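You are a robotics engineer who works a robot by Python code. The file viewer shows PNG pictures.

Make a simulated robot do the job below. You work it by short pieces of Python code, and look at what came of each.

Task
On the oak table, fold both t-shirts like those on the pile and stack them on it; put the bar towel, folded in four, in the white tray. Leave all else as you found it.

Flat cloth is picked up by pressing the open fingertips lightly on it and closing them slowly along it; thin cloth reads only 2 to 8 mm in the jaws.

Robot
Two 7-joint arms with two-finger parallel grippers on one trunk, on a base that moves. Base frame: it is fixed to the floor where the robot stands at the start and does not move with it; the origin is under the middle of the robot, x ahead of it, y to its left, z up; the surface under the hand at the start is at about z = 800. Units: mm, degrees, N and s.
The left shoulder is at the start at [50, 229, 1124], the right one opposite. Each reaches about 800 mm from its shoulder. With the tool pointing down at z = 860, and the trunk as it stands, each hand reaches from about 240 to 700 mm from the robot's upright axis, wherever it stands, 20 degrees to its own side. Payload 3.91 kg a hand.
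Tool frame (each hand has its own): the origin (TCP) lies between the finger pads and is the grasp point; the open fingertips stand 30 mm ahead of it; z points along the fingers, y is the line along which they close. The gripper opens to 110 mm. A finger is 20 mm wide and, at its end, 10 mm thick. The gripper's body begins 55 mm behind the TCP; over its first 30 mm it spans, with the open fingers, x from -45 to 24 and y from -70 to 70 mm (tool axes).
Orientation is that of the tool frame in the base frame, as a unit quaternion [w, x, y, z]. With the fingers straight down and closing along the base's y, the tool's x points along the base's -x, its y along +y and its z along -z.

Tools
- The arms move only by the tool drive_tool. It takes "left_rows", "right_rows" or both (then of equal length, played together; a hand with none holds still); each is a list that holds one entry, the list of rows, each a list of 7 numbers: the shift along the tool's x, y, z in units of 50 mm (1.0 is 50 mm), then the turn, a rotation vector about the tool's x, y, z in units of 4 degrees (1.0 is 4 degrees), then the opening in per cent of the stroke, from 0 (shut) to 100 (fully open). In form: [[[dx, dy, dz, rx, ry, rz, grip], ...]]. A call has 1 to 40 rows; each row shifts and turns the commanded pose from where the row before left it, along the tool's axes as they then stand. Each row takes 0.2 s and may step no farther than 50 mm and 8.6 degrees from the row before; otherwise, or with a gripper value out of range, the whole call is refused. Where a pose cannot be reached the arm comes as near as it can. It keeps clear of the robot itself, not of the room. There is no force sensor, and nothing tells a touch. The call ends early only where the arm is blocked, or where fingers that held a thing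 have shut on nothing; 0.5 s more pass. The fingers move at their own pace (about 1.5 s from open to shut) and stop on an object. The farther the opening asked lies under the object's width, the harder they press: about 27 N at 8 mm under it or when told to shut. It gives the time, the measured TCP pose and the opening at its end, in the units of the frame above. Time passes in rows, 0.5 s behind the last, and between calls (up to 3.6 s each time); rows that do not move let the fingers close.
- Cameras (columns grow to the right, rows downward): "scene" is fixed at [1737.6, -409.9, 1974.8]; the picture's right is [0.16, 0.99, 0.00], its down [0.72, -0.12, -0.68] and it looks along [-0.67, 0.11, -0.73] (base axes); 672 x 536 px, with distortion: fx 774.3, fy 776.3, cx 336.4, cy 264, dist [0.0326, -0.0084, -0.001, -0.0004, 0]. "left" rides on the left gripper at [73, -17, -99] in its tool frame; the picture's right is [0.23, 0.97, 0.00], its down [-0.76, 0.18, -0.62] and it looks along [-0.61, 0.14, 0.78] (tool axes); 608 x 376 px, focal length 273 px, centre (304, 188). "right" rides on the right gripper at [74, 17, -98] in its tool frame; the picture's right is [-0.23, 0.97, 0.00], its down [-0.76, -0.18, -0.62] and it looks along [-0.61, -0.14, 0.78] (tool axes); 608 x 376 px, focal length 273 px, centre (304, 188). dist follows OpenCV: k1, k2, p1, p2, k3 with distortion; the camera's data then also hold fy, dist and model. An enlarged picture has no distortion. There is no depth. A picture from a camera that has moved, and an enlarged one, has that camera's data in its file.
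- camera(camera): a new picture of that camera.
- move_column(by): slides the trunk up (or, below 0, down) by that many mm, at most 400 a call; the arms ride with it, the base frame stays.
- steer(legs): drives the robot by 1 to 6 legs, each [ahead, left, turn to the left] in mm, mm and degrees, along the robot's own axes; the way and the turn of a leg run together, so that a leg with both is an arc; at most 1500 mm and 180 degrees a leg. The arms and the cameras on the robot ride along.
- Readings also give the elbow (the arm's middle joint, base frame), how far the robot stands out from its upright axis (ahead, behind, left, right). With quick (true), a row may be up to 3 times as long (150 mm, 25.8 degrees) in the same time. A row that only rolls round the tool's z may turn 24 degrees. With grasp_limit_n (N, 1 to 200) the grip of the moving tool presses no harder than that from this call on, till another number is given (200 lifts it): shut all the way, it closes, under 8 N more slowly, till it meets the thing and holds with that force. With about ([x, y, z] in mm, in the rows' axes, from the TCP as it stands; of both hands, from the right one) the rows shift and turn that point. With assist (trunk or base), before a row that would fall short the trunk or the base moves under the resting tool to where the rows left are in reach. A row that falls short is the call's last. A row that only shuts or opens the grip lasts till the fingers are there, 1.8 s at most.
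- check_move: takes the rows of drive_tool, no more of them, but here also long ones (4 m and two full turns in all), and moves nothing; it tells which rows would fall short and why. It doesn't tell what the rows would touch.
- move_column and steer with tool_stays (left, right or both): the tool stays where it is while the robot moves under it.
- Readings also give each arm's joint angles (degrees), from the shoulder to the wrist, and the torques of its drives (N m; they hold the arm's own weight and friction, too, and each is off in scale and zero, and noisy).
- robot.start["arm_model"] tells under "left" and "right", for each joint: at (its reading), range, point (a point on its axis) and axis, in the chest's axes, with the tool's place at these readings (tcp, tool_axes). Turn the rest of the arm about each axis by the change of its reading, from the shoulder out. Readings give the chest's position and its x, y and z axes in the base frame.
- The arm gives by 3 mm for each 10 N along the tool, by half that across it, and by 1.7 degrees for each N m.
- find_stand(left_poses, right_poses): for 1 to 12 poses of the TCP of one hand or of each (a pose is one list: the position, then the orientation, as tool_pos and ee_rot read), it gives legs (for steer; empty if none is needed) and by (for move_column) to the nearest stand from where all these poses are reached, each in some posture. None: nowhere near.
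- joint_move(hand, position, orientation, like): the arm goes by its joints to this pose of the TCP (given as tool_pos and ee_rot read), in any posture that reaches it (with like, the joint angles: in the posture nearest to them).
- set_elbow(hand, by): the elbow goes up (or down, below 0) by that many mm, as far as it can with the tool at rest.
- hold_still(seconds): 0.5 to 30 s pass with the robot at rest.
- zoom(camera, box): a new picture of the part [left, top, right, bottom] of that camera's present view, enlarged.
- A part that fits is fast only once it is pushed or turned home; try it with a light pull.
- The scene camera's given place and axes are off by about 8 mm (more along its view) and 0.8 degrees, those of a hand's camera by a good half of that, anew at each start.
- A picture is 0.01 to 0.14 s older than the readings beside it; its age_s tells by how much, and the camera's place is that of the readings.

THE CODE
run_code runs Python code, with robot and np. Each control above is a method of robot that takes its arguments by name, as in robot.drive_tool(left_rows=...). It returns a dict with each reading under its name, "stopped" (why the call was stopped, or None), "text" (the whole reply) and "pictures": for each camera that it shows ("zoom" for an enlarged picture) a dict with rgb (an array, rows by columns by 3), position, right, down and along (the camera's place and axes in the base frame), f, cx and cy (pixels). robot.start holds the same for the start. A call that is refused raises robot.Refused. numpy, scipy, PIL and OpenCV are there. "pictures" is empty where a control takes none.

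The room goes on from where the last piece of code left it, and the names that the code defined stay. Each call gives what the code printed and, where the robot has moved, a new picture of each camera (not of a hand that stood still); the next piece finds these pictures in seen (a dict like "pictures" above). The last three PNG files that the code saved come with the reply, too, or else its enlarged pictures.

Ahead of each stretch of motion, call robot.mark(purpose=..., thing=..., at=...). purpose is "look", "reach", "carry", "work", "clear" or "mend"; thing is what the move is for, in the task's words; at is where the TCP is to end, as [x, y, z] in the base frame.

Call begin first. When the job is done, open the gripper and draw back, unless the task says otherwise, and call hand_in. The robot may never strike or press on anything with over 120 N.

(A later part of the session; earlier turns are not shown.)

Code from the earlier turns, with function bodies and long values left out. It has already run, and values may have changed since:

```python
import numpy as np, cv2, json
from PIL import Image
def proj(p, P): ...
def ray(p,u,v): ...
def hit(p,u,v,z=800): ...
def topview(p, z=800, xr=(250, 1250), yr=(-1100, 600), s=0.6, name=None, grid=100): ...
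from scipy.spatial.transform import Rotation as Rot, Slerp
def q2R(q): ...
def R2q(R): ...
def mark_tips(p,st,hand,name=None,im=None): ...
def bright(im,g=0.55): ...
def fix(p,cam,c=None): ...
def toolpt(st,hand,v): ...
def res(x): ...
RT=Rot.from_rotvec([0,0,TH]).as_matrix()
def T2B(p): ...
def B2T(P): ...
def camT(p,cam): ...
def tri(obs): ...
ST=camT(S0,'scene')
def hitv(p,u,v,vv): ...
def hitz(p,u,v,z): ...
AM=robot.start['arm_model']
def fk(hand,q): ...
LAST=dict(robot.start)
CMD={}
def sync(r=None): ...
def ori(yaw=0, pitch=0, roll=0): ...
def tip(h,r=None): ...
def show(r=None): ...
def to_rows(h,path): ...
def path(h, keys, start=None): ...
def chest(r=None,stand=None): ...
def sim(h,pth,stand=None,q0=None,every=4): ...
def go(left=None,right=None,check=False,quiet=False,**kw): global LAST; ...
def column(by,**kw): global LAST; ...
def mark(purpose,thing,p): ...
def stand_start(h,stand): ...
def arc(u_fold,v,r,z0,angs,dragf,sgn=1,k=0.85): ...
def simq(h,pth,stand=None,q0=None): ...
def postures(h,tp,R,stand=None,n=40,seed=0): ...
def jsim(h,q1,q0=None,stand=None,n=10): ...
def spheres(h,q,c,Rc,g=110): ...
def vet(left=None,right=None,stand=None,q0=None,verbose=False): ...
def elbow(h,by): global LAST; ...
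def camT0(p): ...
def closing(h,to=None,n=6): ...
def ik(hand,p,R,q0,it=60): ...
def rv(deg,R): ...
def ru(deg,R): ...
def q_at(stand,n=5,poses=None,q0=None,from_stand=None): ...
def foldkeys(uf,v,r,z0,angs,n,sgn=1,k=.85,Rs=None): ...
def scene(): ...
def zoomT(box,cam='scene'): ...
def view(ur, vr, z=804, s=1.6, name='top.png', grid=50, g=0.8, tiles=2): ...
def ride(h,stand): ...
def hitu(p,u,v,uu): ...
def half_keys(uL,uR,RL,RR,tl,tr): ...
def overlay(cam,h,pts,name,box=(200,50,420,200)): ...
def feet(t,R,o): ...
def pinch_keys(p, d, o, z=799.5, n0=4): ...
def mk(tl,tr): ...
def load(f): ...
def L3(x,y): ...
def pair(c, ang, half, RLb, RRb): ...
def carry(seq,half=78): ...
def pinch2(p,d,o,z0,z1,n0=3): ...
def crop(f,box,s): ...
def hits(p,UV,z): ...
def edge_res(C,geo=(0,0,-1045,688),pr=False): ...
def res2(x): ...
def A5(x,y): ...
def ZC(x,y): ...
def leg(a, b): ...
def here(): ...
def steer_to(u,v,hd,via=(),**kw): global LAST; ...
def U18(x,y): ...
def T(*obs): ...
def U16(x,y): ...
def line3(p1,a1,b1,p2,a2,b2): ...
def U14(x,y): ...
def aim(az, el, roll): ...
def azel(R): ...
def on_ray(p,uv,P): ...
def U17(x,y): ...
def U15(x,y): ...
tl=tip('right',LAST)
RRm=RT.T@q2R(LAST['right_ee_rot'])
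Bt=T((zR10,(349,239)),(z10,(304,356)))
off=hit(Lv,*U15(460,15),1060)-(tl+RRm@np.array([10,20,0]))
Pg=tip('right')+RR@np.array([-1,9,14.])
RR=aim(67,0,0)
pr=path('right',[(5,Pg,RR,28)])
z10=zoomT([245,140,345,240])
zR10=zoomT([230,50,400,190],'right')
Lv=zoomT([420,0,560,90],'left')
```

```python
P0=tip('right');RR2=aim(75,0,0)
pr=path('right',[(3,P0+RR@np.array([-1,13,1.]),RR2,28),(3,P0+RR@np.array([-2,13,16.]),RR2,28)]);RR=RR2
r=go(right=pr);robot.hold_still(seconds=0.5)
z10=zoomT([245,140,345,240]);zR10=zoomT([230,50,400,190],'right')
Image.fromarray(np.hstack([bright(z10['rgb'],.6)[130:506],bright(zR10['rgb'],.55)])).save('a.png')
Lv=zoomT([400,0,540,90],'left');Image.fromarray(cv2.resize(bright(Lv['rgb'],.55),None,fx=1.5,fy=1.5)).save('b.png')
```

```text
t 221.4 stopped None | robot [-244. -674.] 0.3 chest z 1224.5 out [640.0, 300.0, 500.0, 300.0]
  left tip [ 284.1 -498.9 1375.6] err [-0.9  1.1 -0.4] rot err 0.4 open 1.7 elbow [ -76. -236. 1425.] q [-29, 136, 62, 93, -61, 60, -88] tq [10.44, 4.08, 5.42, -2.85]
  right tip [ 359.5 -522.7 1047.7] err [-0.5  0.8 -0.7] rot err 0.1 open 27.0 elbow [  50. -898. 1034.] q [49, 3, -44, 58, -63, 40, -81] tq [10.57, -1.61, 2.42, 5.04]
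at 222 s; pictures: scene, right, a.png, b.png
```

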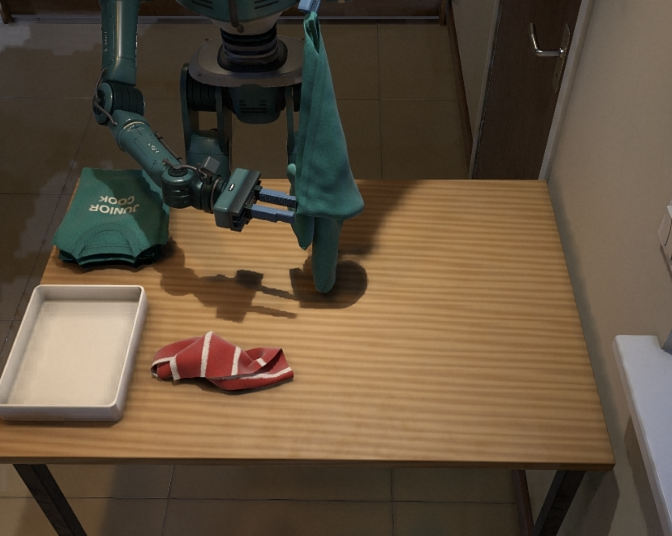

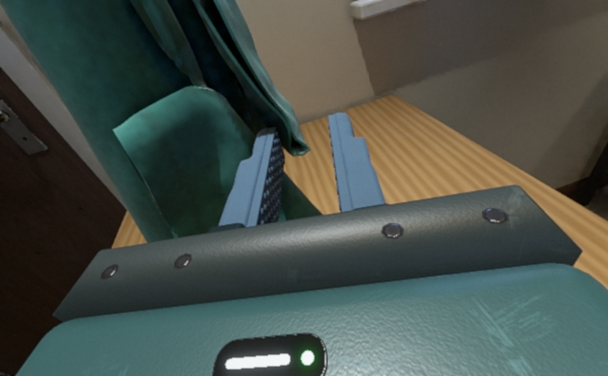

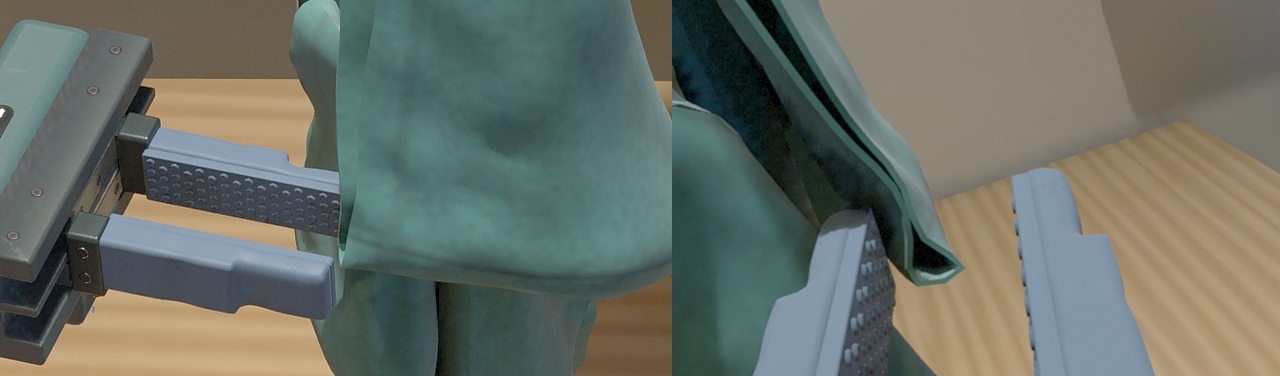

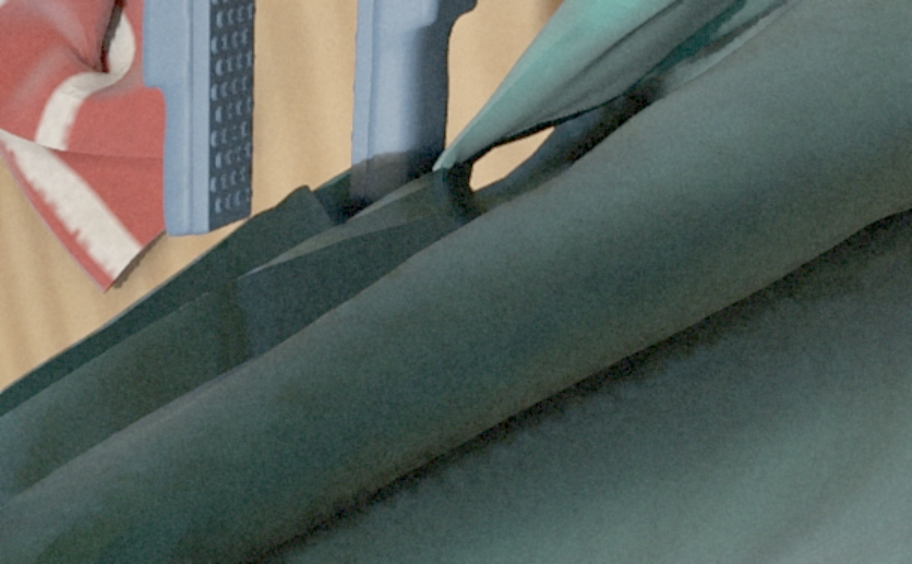

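```python
P0=tip('right')
pr=path('right',[(4,P0+RR@np.array([-1,-7,4.]),aim(80,0,0),14),(1,P0+RR@np.array([-1,-11,4.]),None,0),(2,None,None,0)])
r=go(right=pr)
if r['right_opening']>1:
    pr=path('right',[(5,(345,-610,1070),aim(72,-5,0),0)]);pl=path('left',[(5,(285,-500,1395),None,0)]);r=go(pl,pr)
z10=zoomT([200,120,380,300]);Image.fromarray(bright(z10['rgb'],.6)).save('a.png')
zR10=zoomT([200,30,420,190],'right');Image.fromarray(bright(zR10['rgb'],.55)).save('b.png')
```

```text
t 223.8 stopped None | robot [-244. -674.] 0.3 chest z 1224.5 out [640.0, 300.0, 500.0, 300.0]
  left tip [ 284.  -499.2 1375.6] err [-1.   0.8 -0.4] rot err 0.4 open 1.7 elbow [ -76. -236. 1425.] q [-29, 136, 62, 93, -61, 60, -88] tq [10.48, 4.12, 5.44, -2.87]
  right tip [ 350.1 -517.2 1047.1] err [-0.3 -0.4 -0.3] rot err 0.4 open 2.3 elbow [  55. -890. 1040.] q [51, 1, -44, 54, -61, 46, -84] tq [10.25, -1.65, 2.44, 4.54]
t 225.5 stopped None | robot [-244. -674.] 0.3 chest z 1224.5 out [620.0, 300.0, 500.0, 400.0]
  left tip [ 285.  -499.1 1394.6] err [ 0.   0.9 -0.4] rot err 0.1 open 1.7 elbow [ -75. -244. 1432.] q [-29, 138, 63, 89, -59, 62, -90] tq [10.82, 4.49, 5.5, -3.08]
  right tip [ 344.4 -609.9 1069.6] err [-0.6  0.1 -0.4] rot err 0.3 open 2.3 elbow [  36. -992. 1040.] q [49, 20, -48, 78, -68, 37, -63] tq [9.46, -0.11, 3.72, 3.47]
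at 227 s; pictures: scene, right, left, a.png, b.png
```

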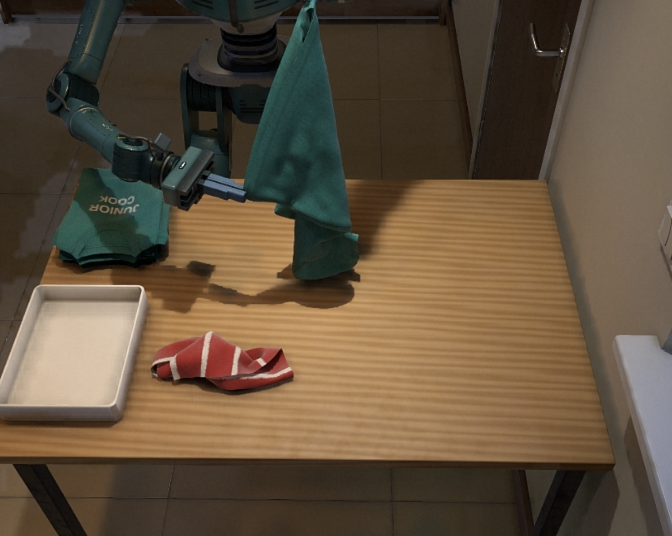

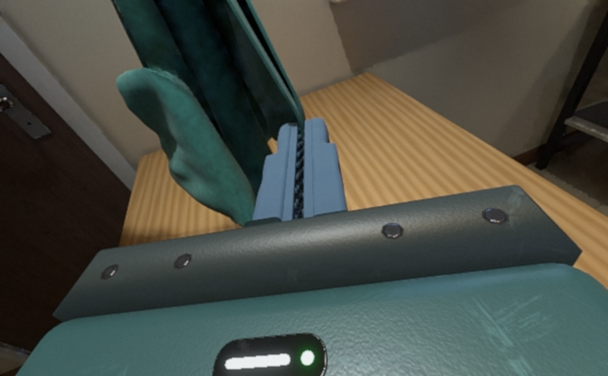

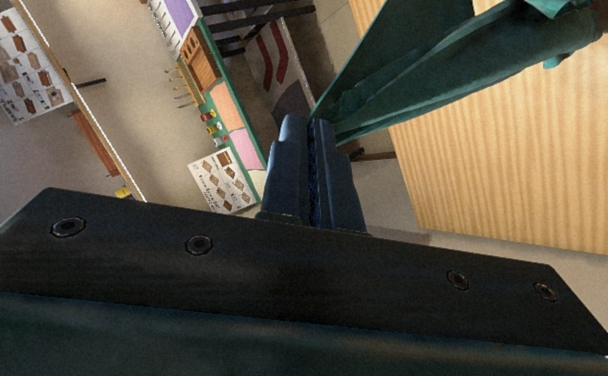

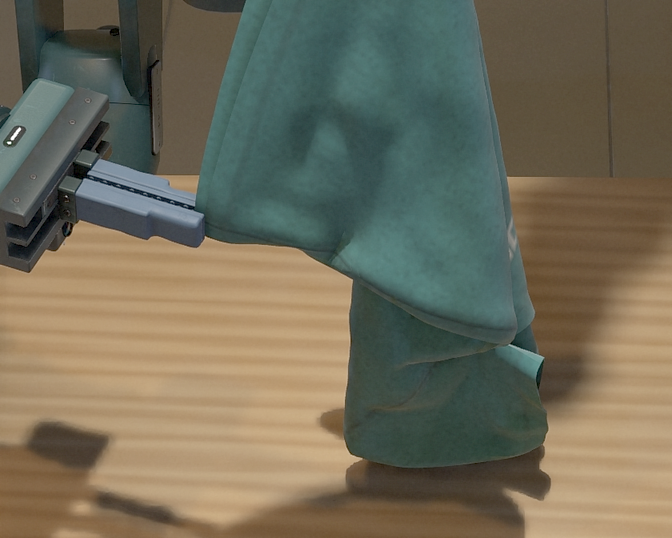

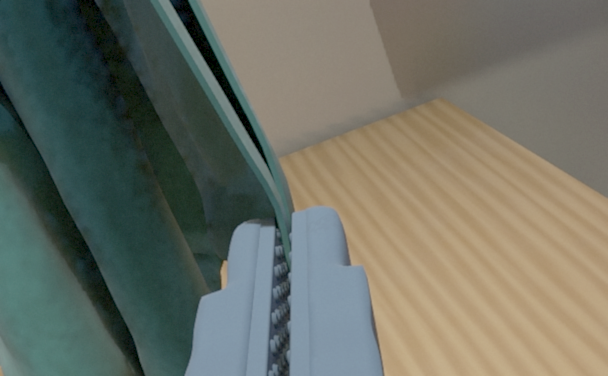

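```python
mark('work','crumpled t-shirt',(200,-520,1380))
N=30;A0=tip('left');B0=tip('right');A1=np.array([200,-350,1355.]);d0=(B0-A0)/np.linalg.norm(B0-A0);d1=np.array([0,-1.,0])
pl=[];pr=[];RR0=CMD['right'][1];RR1=aim(12,-42,-88);sl=Slerp([0,1],Rot.from_matrix([RR0,RR1]))
for i in range(1,N+1):
    t=i/N;s=0.5*t+0.5*(3*t*t-2*t**3)
    A=A0+(A1-A0)*s;om=np.arccos(d0@d1);d=(np.sin((1-s)*om)*d0+np.sin(s*om)*d1)/np.sin(om)
    L=349+(336-349)*min(1,t*5)-25*np.sin(np.pi*t)
    pl.append((A,aim(-28+16*t,-42,106-196*t),0));pr.append((A+d*L,sl(s).as_matrix(),0))
q=vet(pl,pr);rr=go(pl,pr,check=True)
```

```text
ik err L/R [0.2 0.2] | clear hands 229@29 wall 117@29 handle/sill 274 table 190 | joint margin [12. 25.]
  end q [-26. 109.  73. 109. -78.  82. 118.] [131.  25. -80. 105. -92.  90. -17.] elbows [-141. -152. 1327.] [   22. -1008.  1418.]
max step 14.1 mm 6.9 deg
every row is in reach
at 227 s; pictures: scene
```

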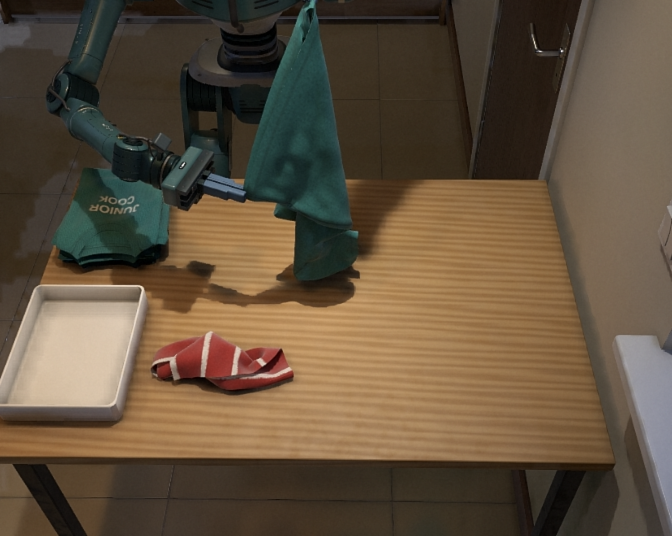

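```python
r=go(pl,pr);robot.hold_still(seconds=1)
z=zoomT([130,0,470,260]);Image.fromarray(cv2.resize(bright(z['rgb'],.6),None,fx=1.7,fy=1.7,interpolation=cv2.INTER_CUBIC)).save('a.png')
```

```text
t 233.3 stopped None | robot [-244. -674.] 0.3 chest z 1224.4 out [460.0, 300.0, 530.0, 390.0]
  left tip [ 199.6 -349.5 1354.8] err [-0.4  0.5 -0.2] rot err 0.4 open 1.7 elbow [-232. -208. 1428.] q [15, 131, 14, 109, -52, 54, 104] tq [5.31, 7.07, 4.3, -3.17]
  right tip [ 199.5 -685.6 1354.2] err [-0.5  0.4 -0.8] rot err 0.3 open 2.3 elbow [  56. -994. 1380.] q [120, 22, -68, 105, -100, 100, -18] tq [7.21, 1.22, 3.55, -2.68]
at 235 s; pictures: scene, right, left, a.png
```

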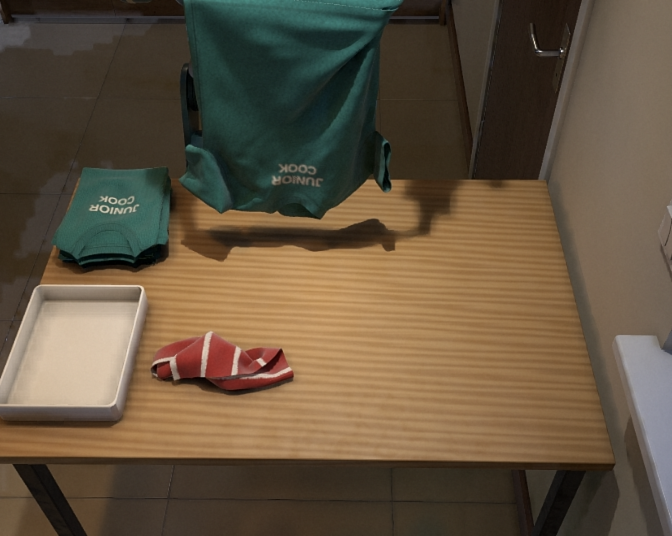

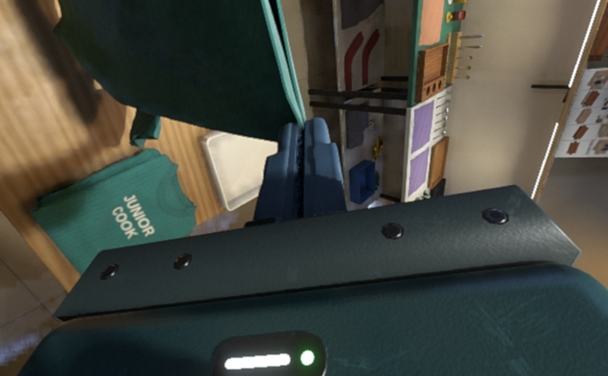

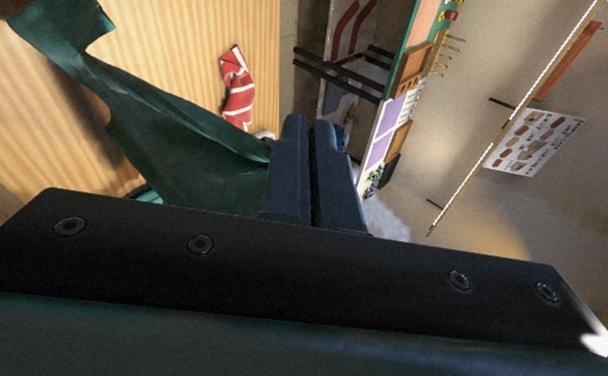

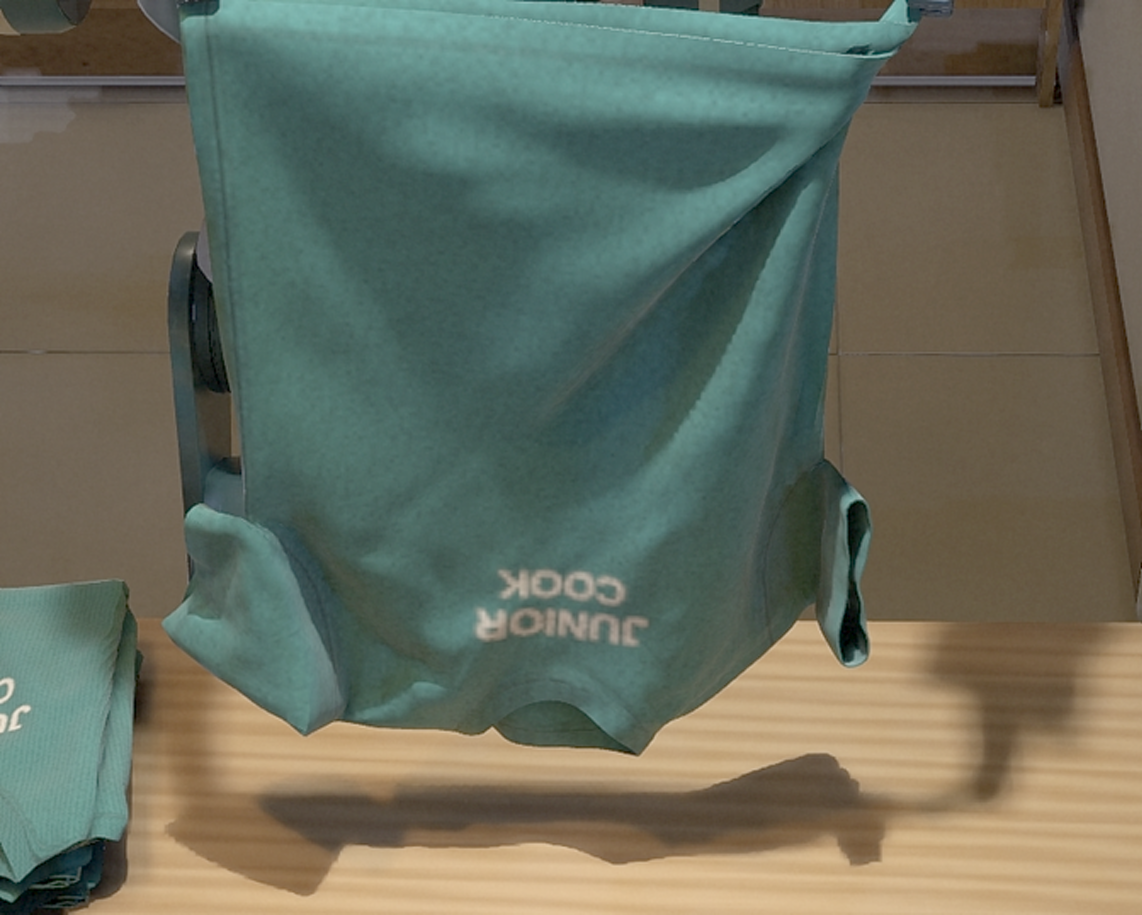

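```python
zl=zoomT([120,60,360,220],'left');Image.fromarray(cv2.resize(bright(zl['rgb'],.5),None,fx=1.6,fy=1.6)).save('a.png')
z=zoomT([320,0,432,70]);Image.fromarray(cv2.resize(bright(z['rgb'],.6),None,fx=1.5,fy=1.5)).save('b.png')
z=zoomT([150,120,420,260]);Image.fromarray(cv2.resize(bright(z['rgb'],.6),None,fx=1.5,fy=1.5)).save('c.png')
```

```text
at 235 s; pictures: a.png, b.png, c.png
```

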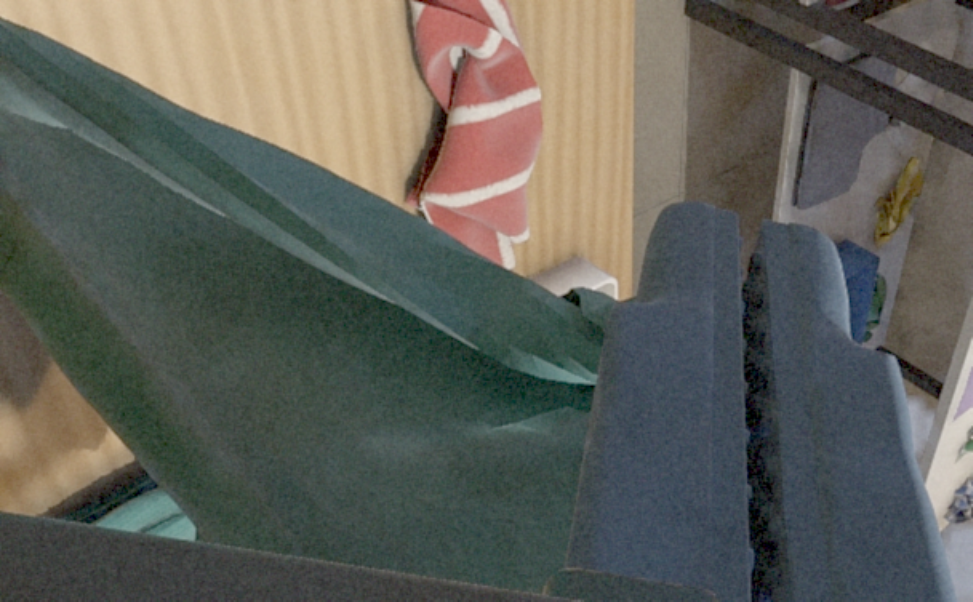

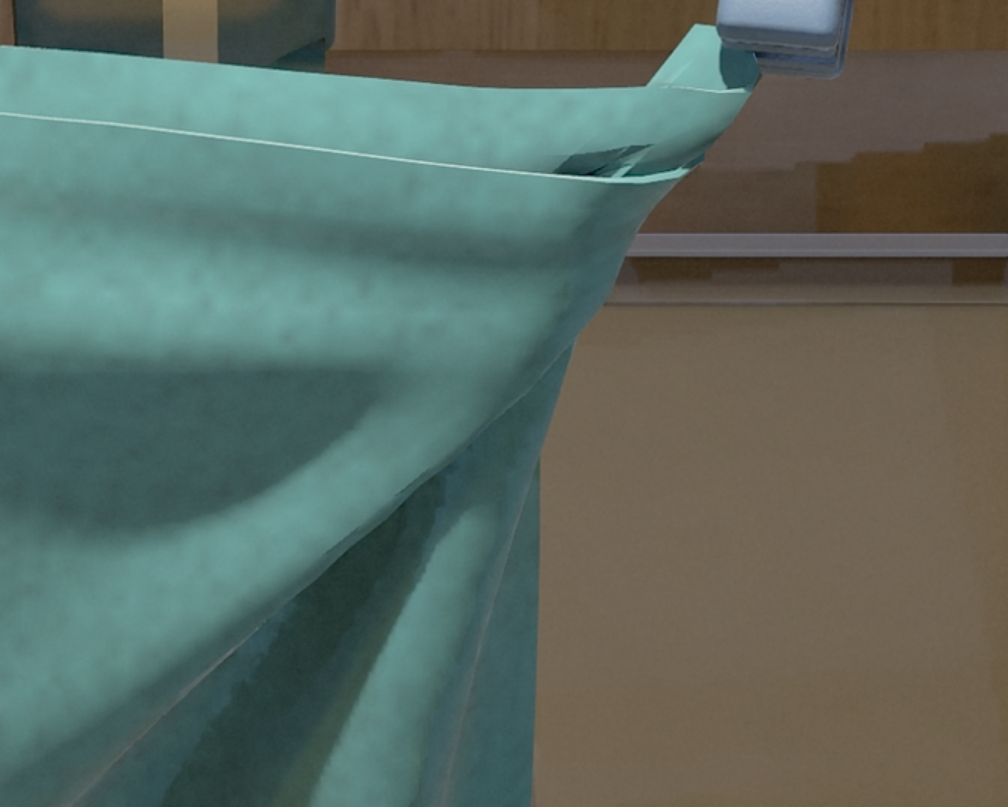

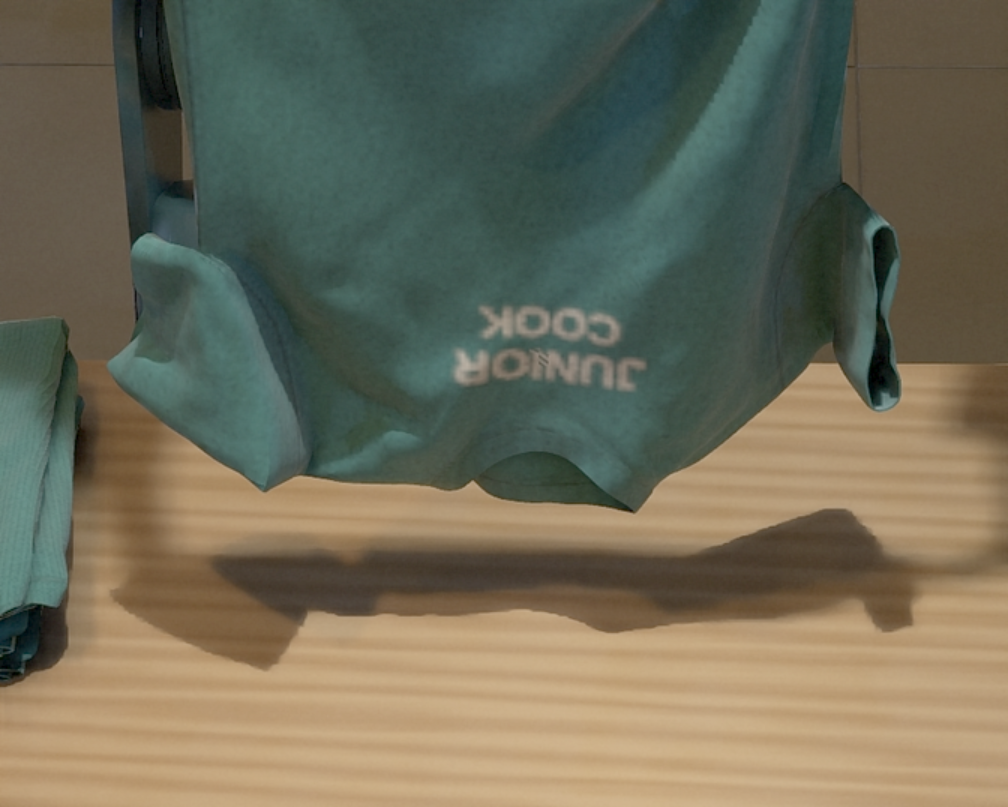

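```python
show()
import inspect
r=robot.camera(camera='scene')
from PIL import Image
Image.fromarray(r['pictures']['scene']['rgb']).resize((1344,1072),Image.LANCZOS).save('scene.png')
```

```text
t 233.3 stopped None | robot [-244. -674.] 0.3 chest z 1224.4 out [460.0, 300.0, 530.0, 390.0]
  left tip [ 199.6 -349.5 1354.8] err [-0.4  0.5 -0.2] rot err 0.4 open 1.7 elbow [-232. -208. 1428.] q [15, 131, 14, 109, -52, 54, 104] tq [5.31, 7.07, 4.3, -3.17]
  right tip [ 199.5 -685.6 1354.2] err [-0.5  0.4 -0.8] rot err 0.3 open 2.3 elbow [  56. -994. 1380.] q [120, 22, -68, 105, -100, 100, -18] tq [7.21, 1.22, 3.55, -2.68]
at 235 s; pictures: scene.png
```

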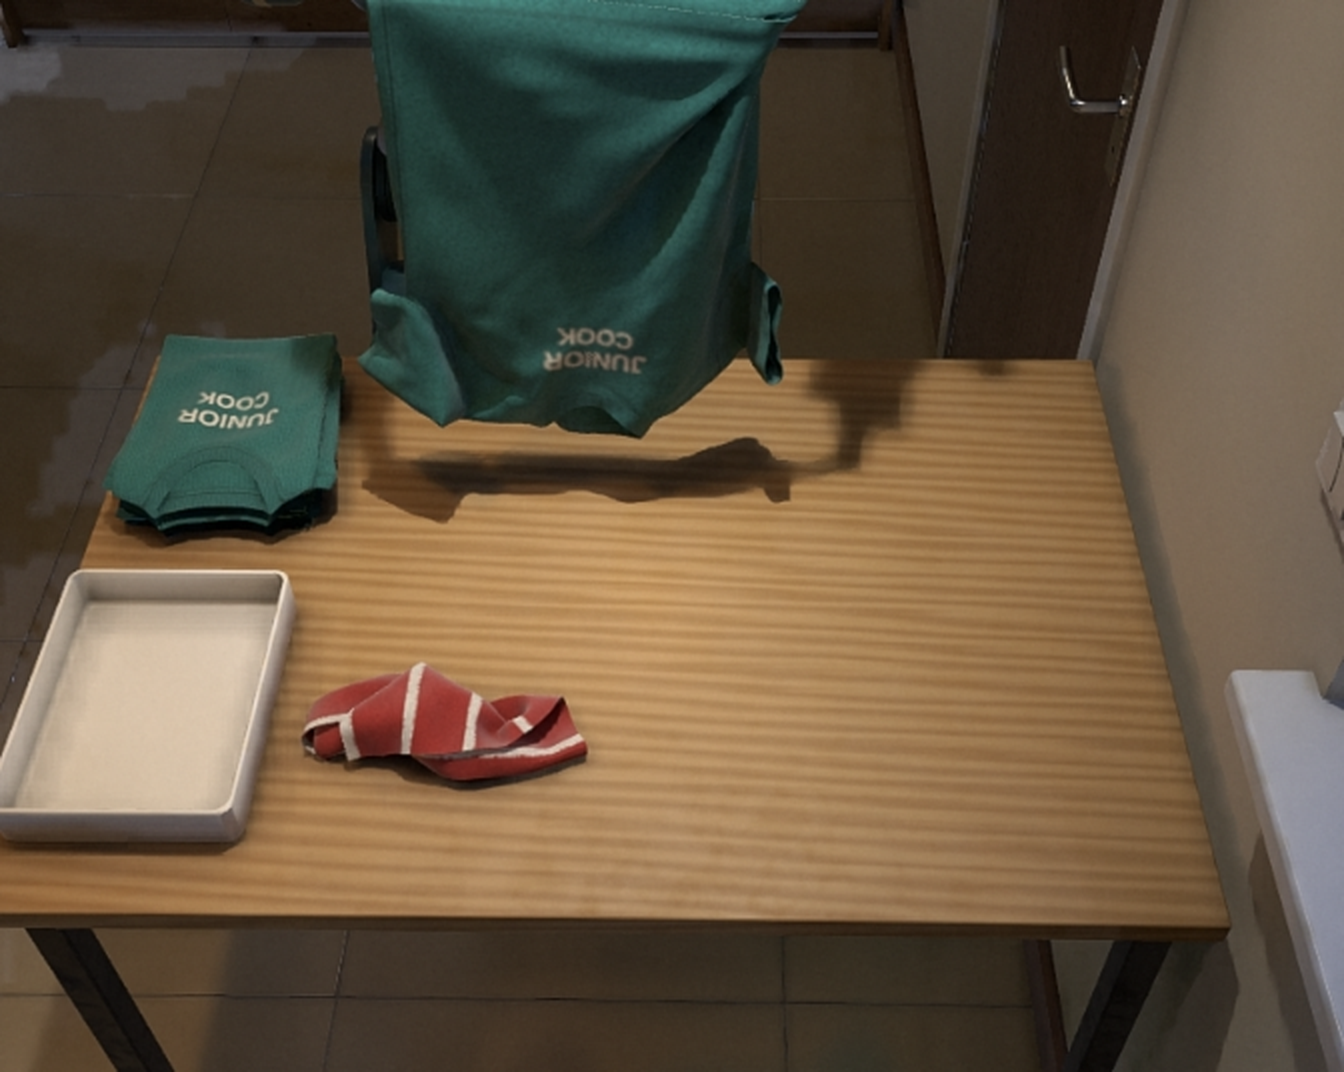

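```python
p=zoomT((160,90,410,240));Image.fromarray(bright(p['rgb'],0.7)).resize((1250,750),Image.LANCZOS).save('a.png')
for h in ('left','right'):
    r=robot.camera(camera=h);im=r['pictures'][h]['rgb']
    Image.fromarray(bright(im,0.7)).resize((1216,752),Image.LANCZOS).save(h+'.png')
```

```text
at 235 s; pictures: a.png, left.png, right.png
```

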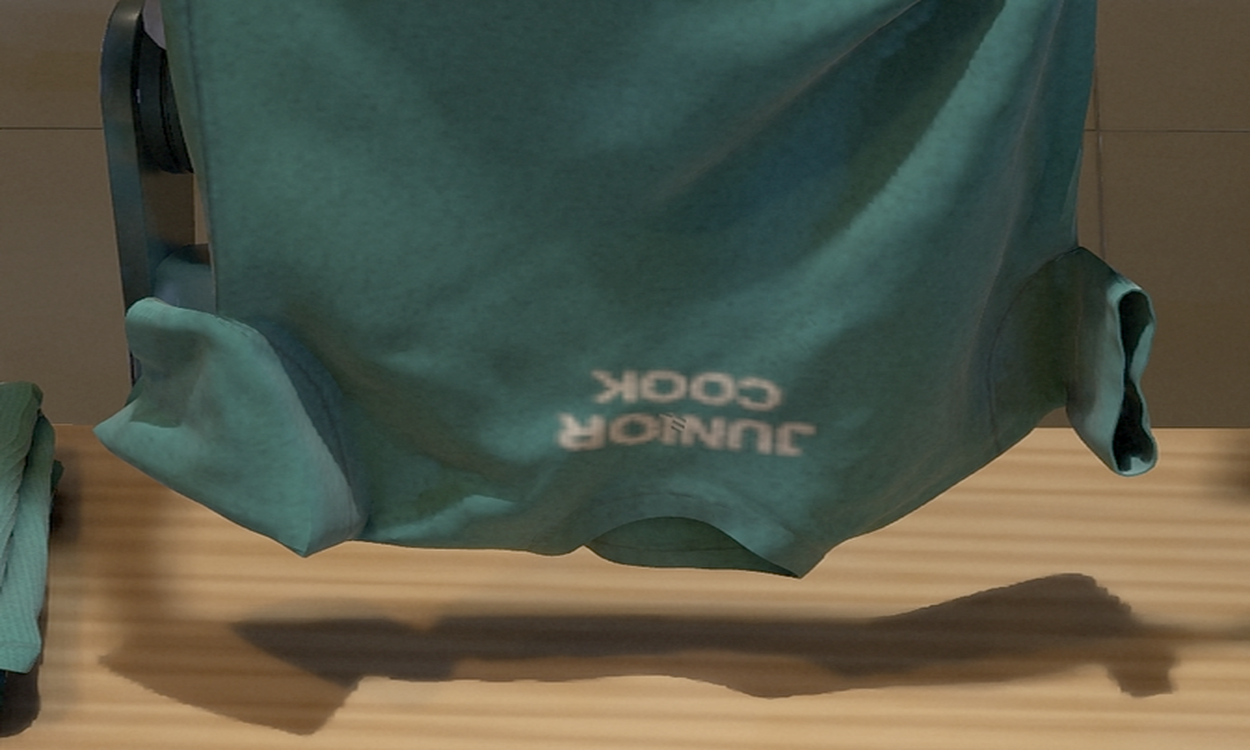

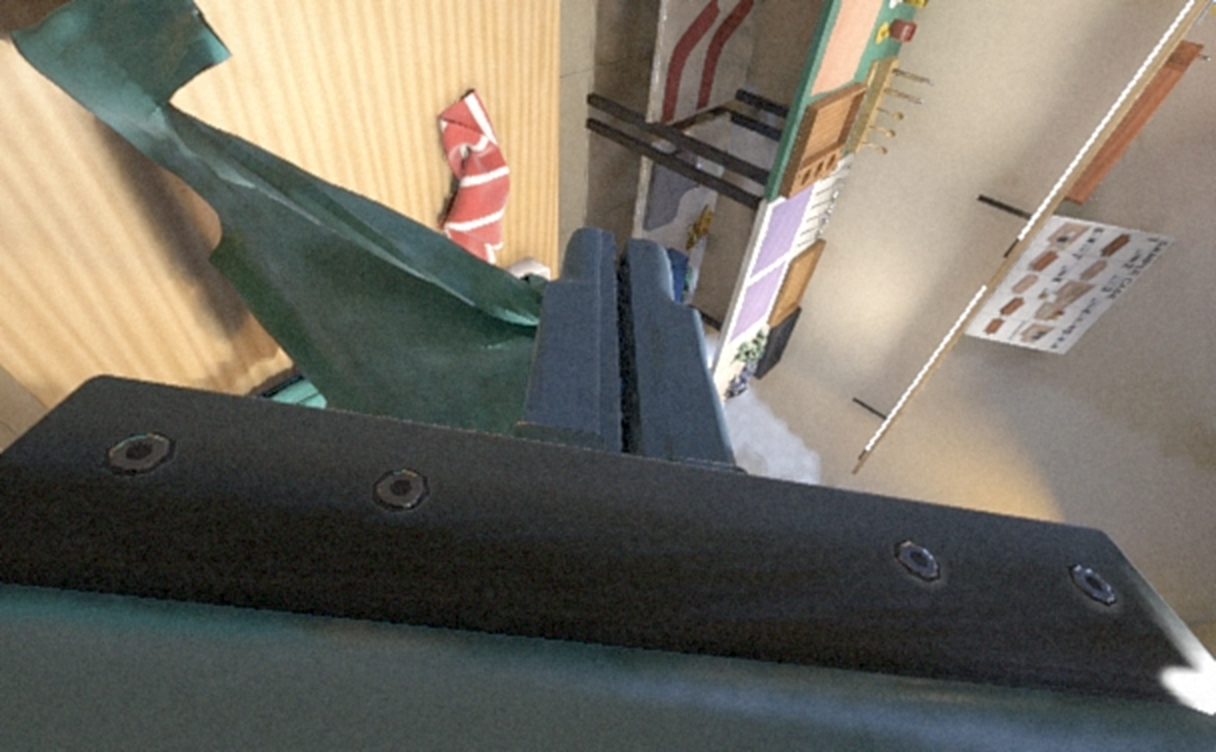

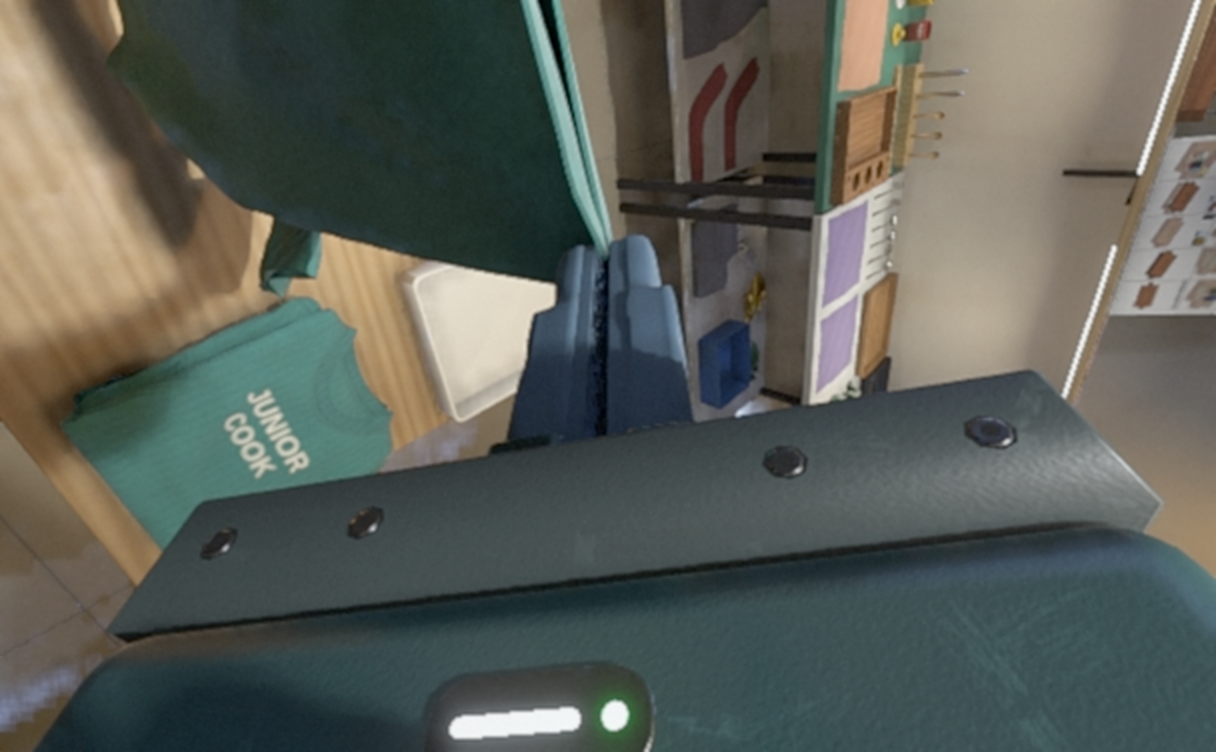

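```python
ps=p
pl=camT(robot.camera(camera='left')['pictures']['left'],'left')
sx=ps['rgb'].shape[1]/1250; sy=ps['rgb'].shape[0]/750
def S(x,y): return (x*sx,y*sy)
for n,a,b in [('armpit',(1080,248),(172,103)),('underarm',(1130,280),(230,55)),('shoulder',(1065,405),(15,35))]:
    print(n,T((ps,S(*a)),(pl,(b[0]/2,b[1]/2))))
pt=zoomT((140,310,310,410));Image.fromarray(bright(pt['rgb'],0.8)).resize((1190,700),Image.LANCZOS).save('a.png');print(pt['rgb'].shape)
view((380,680),(-850,-450),z=804,s=2.5)
q=camT(robot.zoom(camera='left',box=[180,20,300,150])['pictures']['zoom'],'left');Image.fromarray(q['rgb']).save('b.png');print(q['rgb'].shape)
```

```text
[ 176.  -389.2 1074.9] [2. 2.]
armpit [ 176.02502142 -389.2495253  1074.85482937]
[ 209.4 -371.5 1081.4] [1.3 1.3]
underarm [ 209.3516747  -371.49137523 1081.42310173]
[ 141.1 -388.7  942.7] [0.5 0.5]
shoulder [ 141.11861892 -388.66811638  942.69457217]
(538, 672, 3)
(376, 608, 3)
at 235 s; pictures: a.png, top.png, b.png
```

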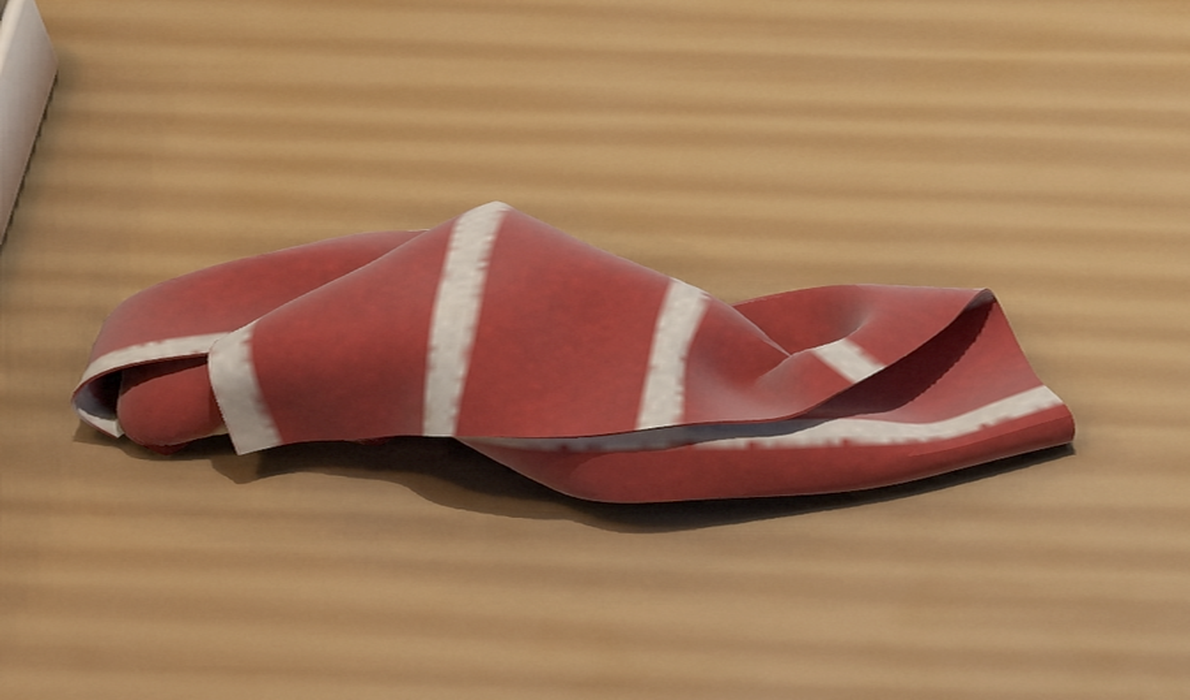

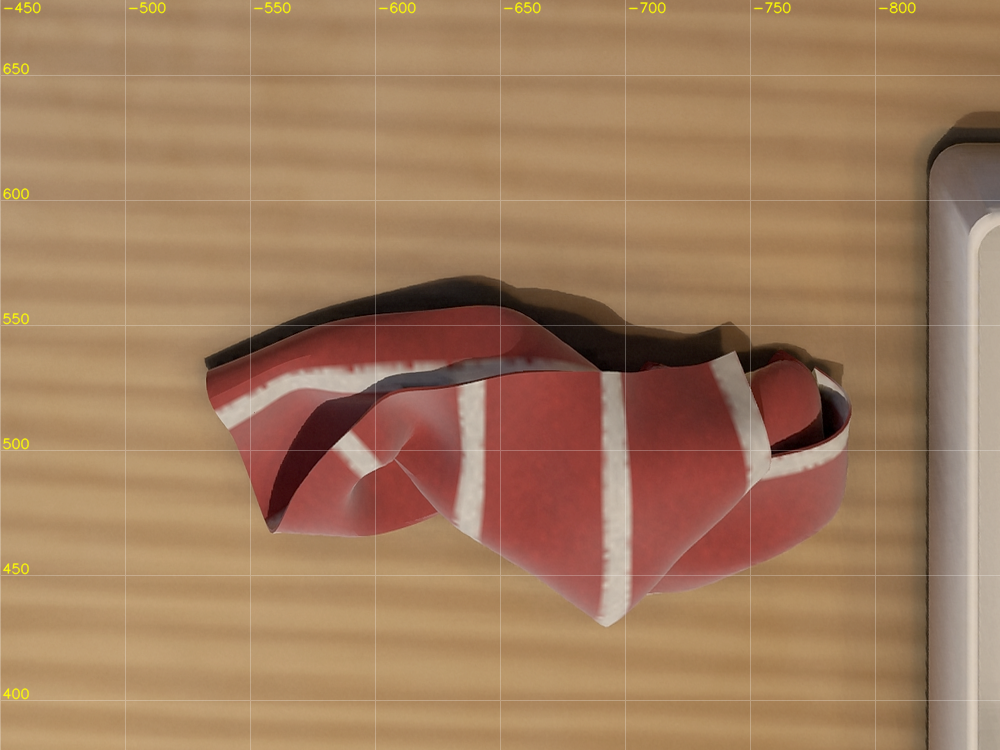

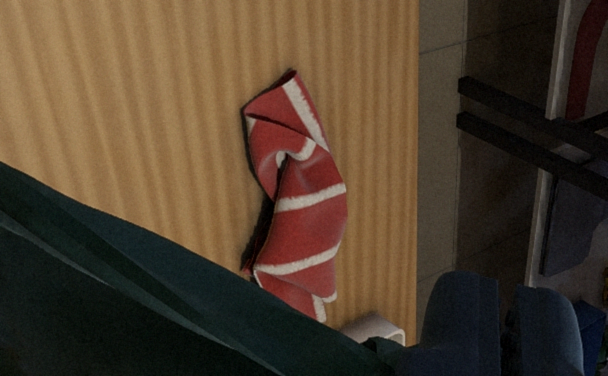

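```python
show()
vc=-465
S1=(-440,-585,0,1224);S2=(-190,-585,0,1224)
l0=ride('left',S1);r0=ride('right',S1);print(l0[0].round(),r0[0].round())
L1=path('left',[(7,(-80,vc+168,1200),aim(-12,-62,-90),None)],start=(l0[0],l0[1],0))
R1=path('right',[(7,(-80,vc-168,1200),aim(12,-62,-88),None)],start=(r0[0],r0[1],0))
q1=vet(L1,R1,stand=S1)
def arc(v,az,roll,st):
    return [(4,(290,v,1135),aim(az,-58,roll),None),(4,(392,v,1012),aim(az,-60,roll),None),(4,(448,v,885),aim(az,-66,roll),None),(4,(464,v,812),aim(az,-70,roll),None)]
L2=path('left',arc(vc+170,-12,-90,0),start=(np.array([170,vc+168,1200]),aim(-12,-62,-90),0))
R2=path('right',arc(vc-170,12,-88,0),start=(np.array([170,vc-168,1200]),aim(12,-62,-88),0))
q2=vet(L2,R2,stand=S2,q0=q1,verbose=True)
for cz in (1124,1060):
    print(cz);S2b=(-190,-585,0,cz);q2=vet(L2,R2,stand=S2b,q0=q1)
print(np.array(AM['left']['range']))
```

```text
t 233.3 stopped None | robot [-244. -674.] 0.3 chest z 1224.4 out [460.0, 300.0, 530.0, 390.0]
  left tip [ 199.6 -349.5 1354.8] err [-0.4  0.5 -0.2] rot err 0.4 open 1.7 elbow [-232. -208. 1428.] q [15, 131, 14, 109, -52, 54, 104] tq [5.31, 7.07, 4.3, -3.17]
  right tip [ 199.5 -685.6 1354.2] err [-0.5  0.4 -0.8] rot err 0.3 open 2.3 elbow [  56. -994. 1380.] q [120, 22, -68, 105, -100, 100, -18] tq [7.21, 1.22, 3.55, -2.68]
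[   7. -266. 1354.] [   6. -603. 1354.]
ik err L/R [0. 0.] | clear hands 213@6 wall 79@6 handle/sill 312 table 999 | joint margin [11. 18.]
  end q [ 19. 128.   5. 133. -58.  58. 118.] [123.  30. -84. 126. -82.  89.  -3.] elbows [-434. -114. 1414.] [-158. -954. 1377.]
0 [  0.   0. 216.  79. 306. 417.  14.  21.] [-155. -114. 1419.] [  98. -956. 1364.] [ 10. 128.   8. 130. -62.  54. 119.] [120.  31. -87. 123. -87.  87.  -6.]
1 [  0.   0. 218.  81. 307. 413.  18.  24.] [-125. -116. 1420.] [ 105. -957. 1351.] [  1. 128.  11. 126. -67.  50. 120.] [117.  31. -89. 120. -92.  85.  -9.]
2 [  0.   0. 219.  81. 308. 397.  18.  27.] [ -96. -116. 1417.] [ 112. -957. 1337.] [ -7. 129.  14. 123. -71.  46. 122.] [114.  31. -92. 117. -97.  82. -12.]
3 [  0.   0. 221.  83. 308. 375.  18.  30.] [ -67. -118. 1410.] [ 119. -954. 1324.] [-16. 129.  18. 120. -76.  43. 124.] [ 111.   31.  -95.  114. -101.   78.  -14.]
4 [  0.   0. 220.  83. 306. 351.  18.  35.] [ -35. -118. 1394.] [ 127. -949. 1308.] [-27. 129.  23. 115. -80.  42. 125.] [ 108.   29.  -97.  109. -104.   75.  -17.]
5 [  0.   0. 220.  85. 303. 320.  18.  40.] [  -3. -120. 1372.] [ 135. -941. 1291.] [-38. 129.  30. 109. -84.  41. 126.] [ 104.   28.  -99.  104. -107.   72.  -20.]
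6 [  0.   0. 219. 101. 307. 287.  14.  46.] [  28. -136. 1365.] [ 143. -932. 1272.] [-45. 133.  30. 103. -84.  35. 125.] [ 100.   26. -101.   98. -109.   68.  -22.]
7 [  0.   0. 219. 117. 295. 255.  10.  44.] [  55. -152. 1355.] [ 150. -922. 1254.] [-52. 137.  29.  97. -82.  31. 124.] [  97.   24. -103.   92. -111.   64.  -25.]
8 [  0.   0. 218. 135. 269. 224.   6.  43.] [  80. -170. 1340.] [ 156. -909. 1235.] [-58. 141.  29.  91. -77.  28. 120.] [  93.   21. -104.   85. -111.   61.  -28.]
9 [  0.   0. 217. 152. 248. 192.   1.  41.] [ 103. -187. 1319.] [ 160. -894. 1216.] [-65. 145.  29.  83. -71.  26. 114.] [  89.   18. -105.   77. -110.   58.  -32.]
10 [ 34.   0. 225. 155. 236. 162.   1.  38.] [ 105. -190. 1318.] [ 163. -877. 1196.] [-65. 146.  26.  81. -66.  21. 111.] [  86.   15. -105.   69. -109.   56.  -37.]
11 [ 65.   0. 233. 155. 229. 137.   1.  35.] [ 105. -190. 1318.] [ 164. -861. 1179.] [-65. 146.  25.  80. -64.  19. 110.] [  83.   12. -105.   62. -107.   54.  -41.]
12 [ 90.   0. 241. 154. 224. 116.   1.  33.] [ 105. -189. 1318.] [ 163. -847. 1165.] [-65. 146.  24.  80. -64.  17. 110.] [  80.   10. -105.   56. -105.   53.  -45.]
13 [112.   0. 248. 154. 221.  97.   1.  30.] [ 105. -189. 1318.] [ 162. -832. 1151.] [-65. 146.  23.  79. -63.  16. 109.] [  77.    7. -105.   49. -104.   51.  -49.]
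14 [130.   0. 255. 154. 219.  81.   1.  27.] [ 105. -189. 1318.] [ 159. -817. 1139.] [-65. 146.  22.  79. -63.  15. 109.] [  75.    4. -104.   43. -102.   51.  -53.]
15 [144.   0. 260. 154. 218.  69.   1.  25.] [ 104. -189. 1317.] [ 156. -803. 1129.] [-65. 146.  22.  79. -62.  14. 109.] [  73.    2. -103.   37. -100.   51.  -57.]
ik err L/R [144.   0.] | clear hands 216@0 wall 79@0 handle/sill 218 table 69 | joint margin [ 1. 21.]
  end q [-65. 146.  22.  79. -62.  14. 109.] [  73.    2. -103.   37. -100.   51.  -57.] elbows [ 104. -189. 1317.] [ 156. -803. 1129.]
1124
ik err L/R [65.4  0. ] | clear hands 214@11 wall 83@0 handle/sill 214 table 69 | joint margin [ 1. 25.]
  end q [-65. 146.  29.  75. -58.  28. 102.] [  87.    8. -107.   52.  -94.   57.  -51.] elbows [ 105. -191. 1219.] [ 169. -837. 1099.]
1060
ik err L/R [28.6  0.2] | clear hands 213@12 wall 86@1 handle/sill 189 table 69 | joint margin [ 1. 21.]
  end q [-65. 146.  36.  71. -59.  40. 100.] [  95.    9. -109.   56.  -88.   61.  -51.] elbows [ 106. -192. 1157.] [ 169. -844. 1080.]
[[ -66.  170.]
 [ -23.  147.]
 [-147.  147.]
 [   2.  144.]
 [-164.  164.]
 [-115.  115.]
 [-172.  172.]]
at 235 s; pictures: none, as the robot has not moved
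```

```python
print('behind',hit(ST,300,22,0).round(),hit(ST,150,22,0).round(),hit(ST,420,22,0).round())
def lay(off,els=(-46,-50,-56,-60)):
    o=np.array(off,float);out=[]
    for h,v,az,roll in (('left',-296,-12,-90),('right',-632,12,-88)):
        out.append([(4,np.array([345,v,1078])+o,aim(az,els[0],roll),None),(4,np.array([415,v,975])+o,aim(az,els[1],roll),None),(4,np.array([452,v,875])+o,aim(az,els[2],roll),None),(4,np.array([464,v,812])+o,aim(az,els[3],roll),None)])
    return out
for els in ((-46,-50,-56,-60),(-50,-57,-64,-70)):
    a,b=lay((-54,-54,200),els)
    L=path('left',a);R=path('right',b)
    vet(L,R);go(L,R,check=True)
```

```text
behind [-2026.  -686.     0.] [-2021. -1400.     0.] [-2027.  -116.     0.]
ik err L/R [0.2 0.2] | clear hands 215@15 wall 167@0 handle/sill 314 table 255 | joint margin [ 2. 25.]
  end q [-62. 145.  32.  74. -56.  32.  97.] [  91.   12.  -97.   66. -108.   63.  -39.] elbows [  38. -268. 1332.] [ 112. -940. 1230.]
max step 32.3 mm 1.5 deg
every row is in reach
ik err L/R [10.9  0. ] | clear hands 209@14 wall 167@0 handle/sill 308 table 269 | joint margin [ 1. 25.]
  end q [-65. 146.  38.  65. -54.  47.  93.] [ 91.   5. -94.  51. -98.  71. -51.] elbows [  48. -276. 1322.] [ 115. -905. 1230.]
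max step 32.3 mm 2.0 deg
left hand would fall short: row 16 (row 16: joint 1, 2 at its end (1 is at the shoulder); short by 5.0 mm and 1.0 degrees; another posture of the arm reaches the last pose; with assist the robot looks for a place from which the rows are in reach)
at 235 s; pictures: scene
```

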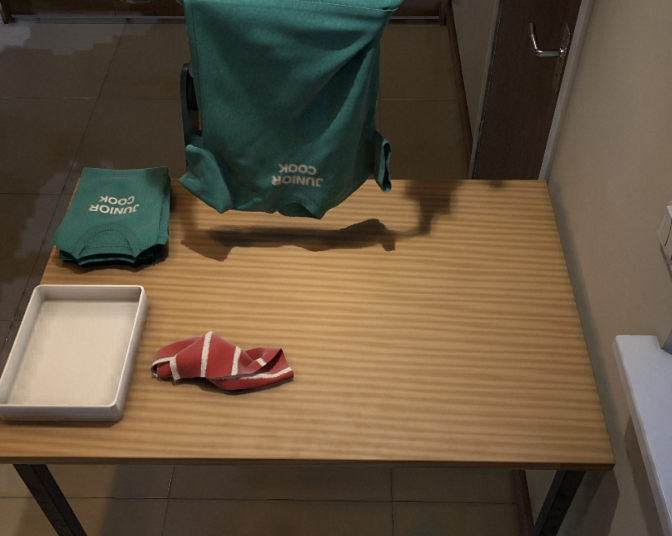

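```python
import linecache,re
fn=path.__code__.co_filename;print(fn,go.__code__.co_filename,carry.__code__.co_filename)
pre=re.sub(r'\d+.*$','',fn)
ks=[k for k in linecache.cache if k.startswith(pre)];print(len(ks),ks[:3],ks[-3:])
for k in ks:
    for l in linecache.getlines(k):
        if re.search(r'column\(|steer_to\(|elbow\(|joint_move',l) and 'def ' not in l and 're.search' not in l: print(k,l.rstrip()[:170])
```

```text
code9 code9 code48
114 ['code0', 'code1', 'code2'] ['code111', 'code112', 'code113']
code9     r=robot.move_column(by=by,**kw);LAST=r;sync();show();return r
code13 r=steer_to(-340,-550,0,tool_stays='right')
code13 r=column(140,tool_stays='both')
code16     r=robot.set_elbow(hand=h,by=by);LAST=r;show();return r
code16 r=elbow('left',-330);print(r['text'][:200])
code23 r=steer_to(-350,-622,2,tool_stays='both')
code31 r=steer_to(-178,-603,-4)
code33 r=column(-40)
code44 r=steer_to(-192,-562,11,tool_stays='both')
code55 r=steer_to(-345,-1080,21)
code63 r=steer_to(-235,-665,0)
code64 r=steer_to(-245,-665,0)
at 235 s; pictures: none, as the robot has not moved
```

```python
im0=robot.start['pictures']['scene']['rgb']
import glob
fs=sorted(glob.glob('*scene*.json'));print(len(fs),fs[:5],fs[-5:])
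Image.fromarray(bright(im0[0:260,150:560],0.6)).resize((1230,780),Image.LANCZOS).save('a.png')
print(robot.start['text'][:1500])
```

```text
0 [] []
time: 0.0
left_tool_pos: [349.6, 36.5, 1072.2]
left_ee_rot: [0.003, -0.002, 1.0, -0.004]
left_opening: 109.9
left_joint angles: [157.7, 5.1, -136.6, 110.5, -22.1, 57.6, -127.5]
left_joint torques: [8.86, 3.22, 2.26, -3.27, 0.04, 0.0, 0.08]
left_elbow: [181.0, 242.9, 1404.9]
right_tool_pos: [422.6, -380.5, 981.1]
right_ee_rot: [-0.002, -0.003, 1.0, 0.003]
right_opening: 109.9
right_joint angles: [88.8, 72.9, -79.9, 104.3, -87.8, 98.7, -148.7]
right_joint torques: [6.36, 0.44, 4.22, -0.31, 0.04, 0.07, 0.06]
right_elbow: [159.9, -519.0, 1125.0]
trunk travel left (down, up): [-344.0, 159.0]
robot x, y, heading: [0.4, 2.9, 0.1]
stands out: [470.0, 300.0, 310.0, 580.0]
chest position: [-0.1, 0.1, 1123.6]
chest axes: [[1.0, 0.0, 0.0], [0.0, 1.0, 0.0], [0.0, 0.0, 1.0]]
at 235 s; pictures: a.png
```

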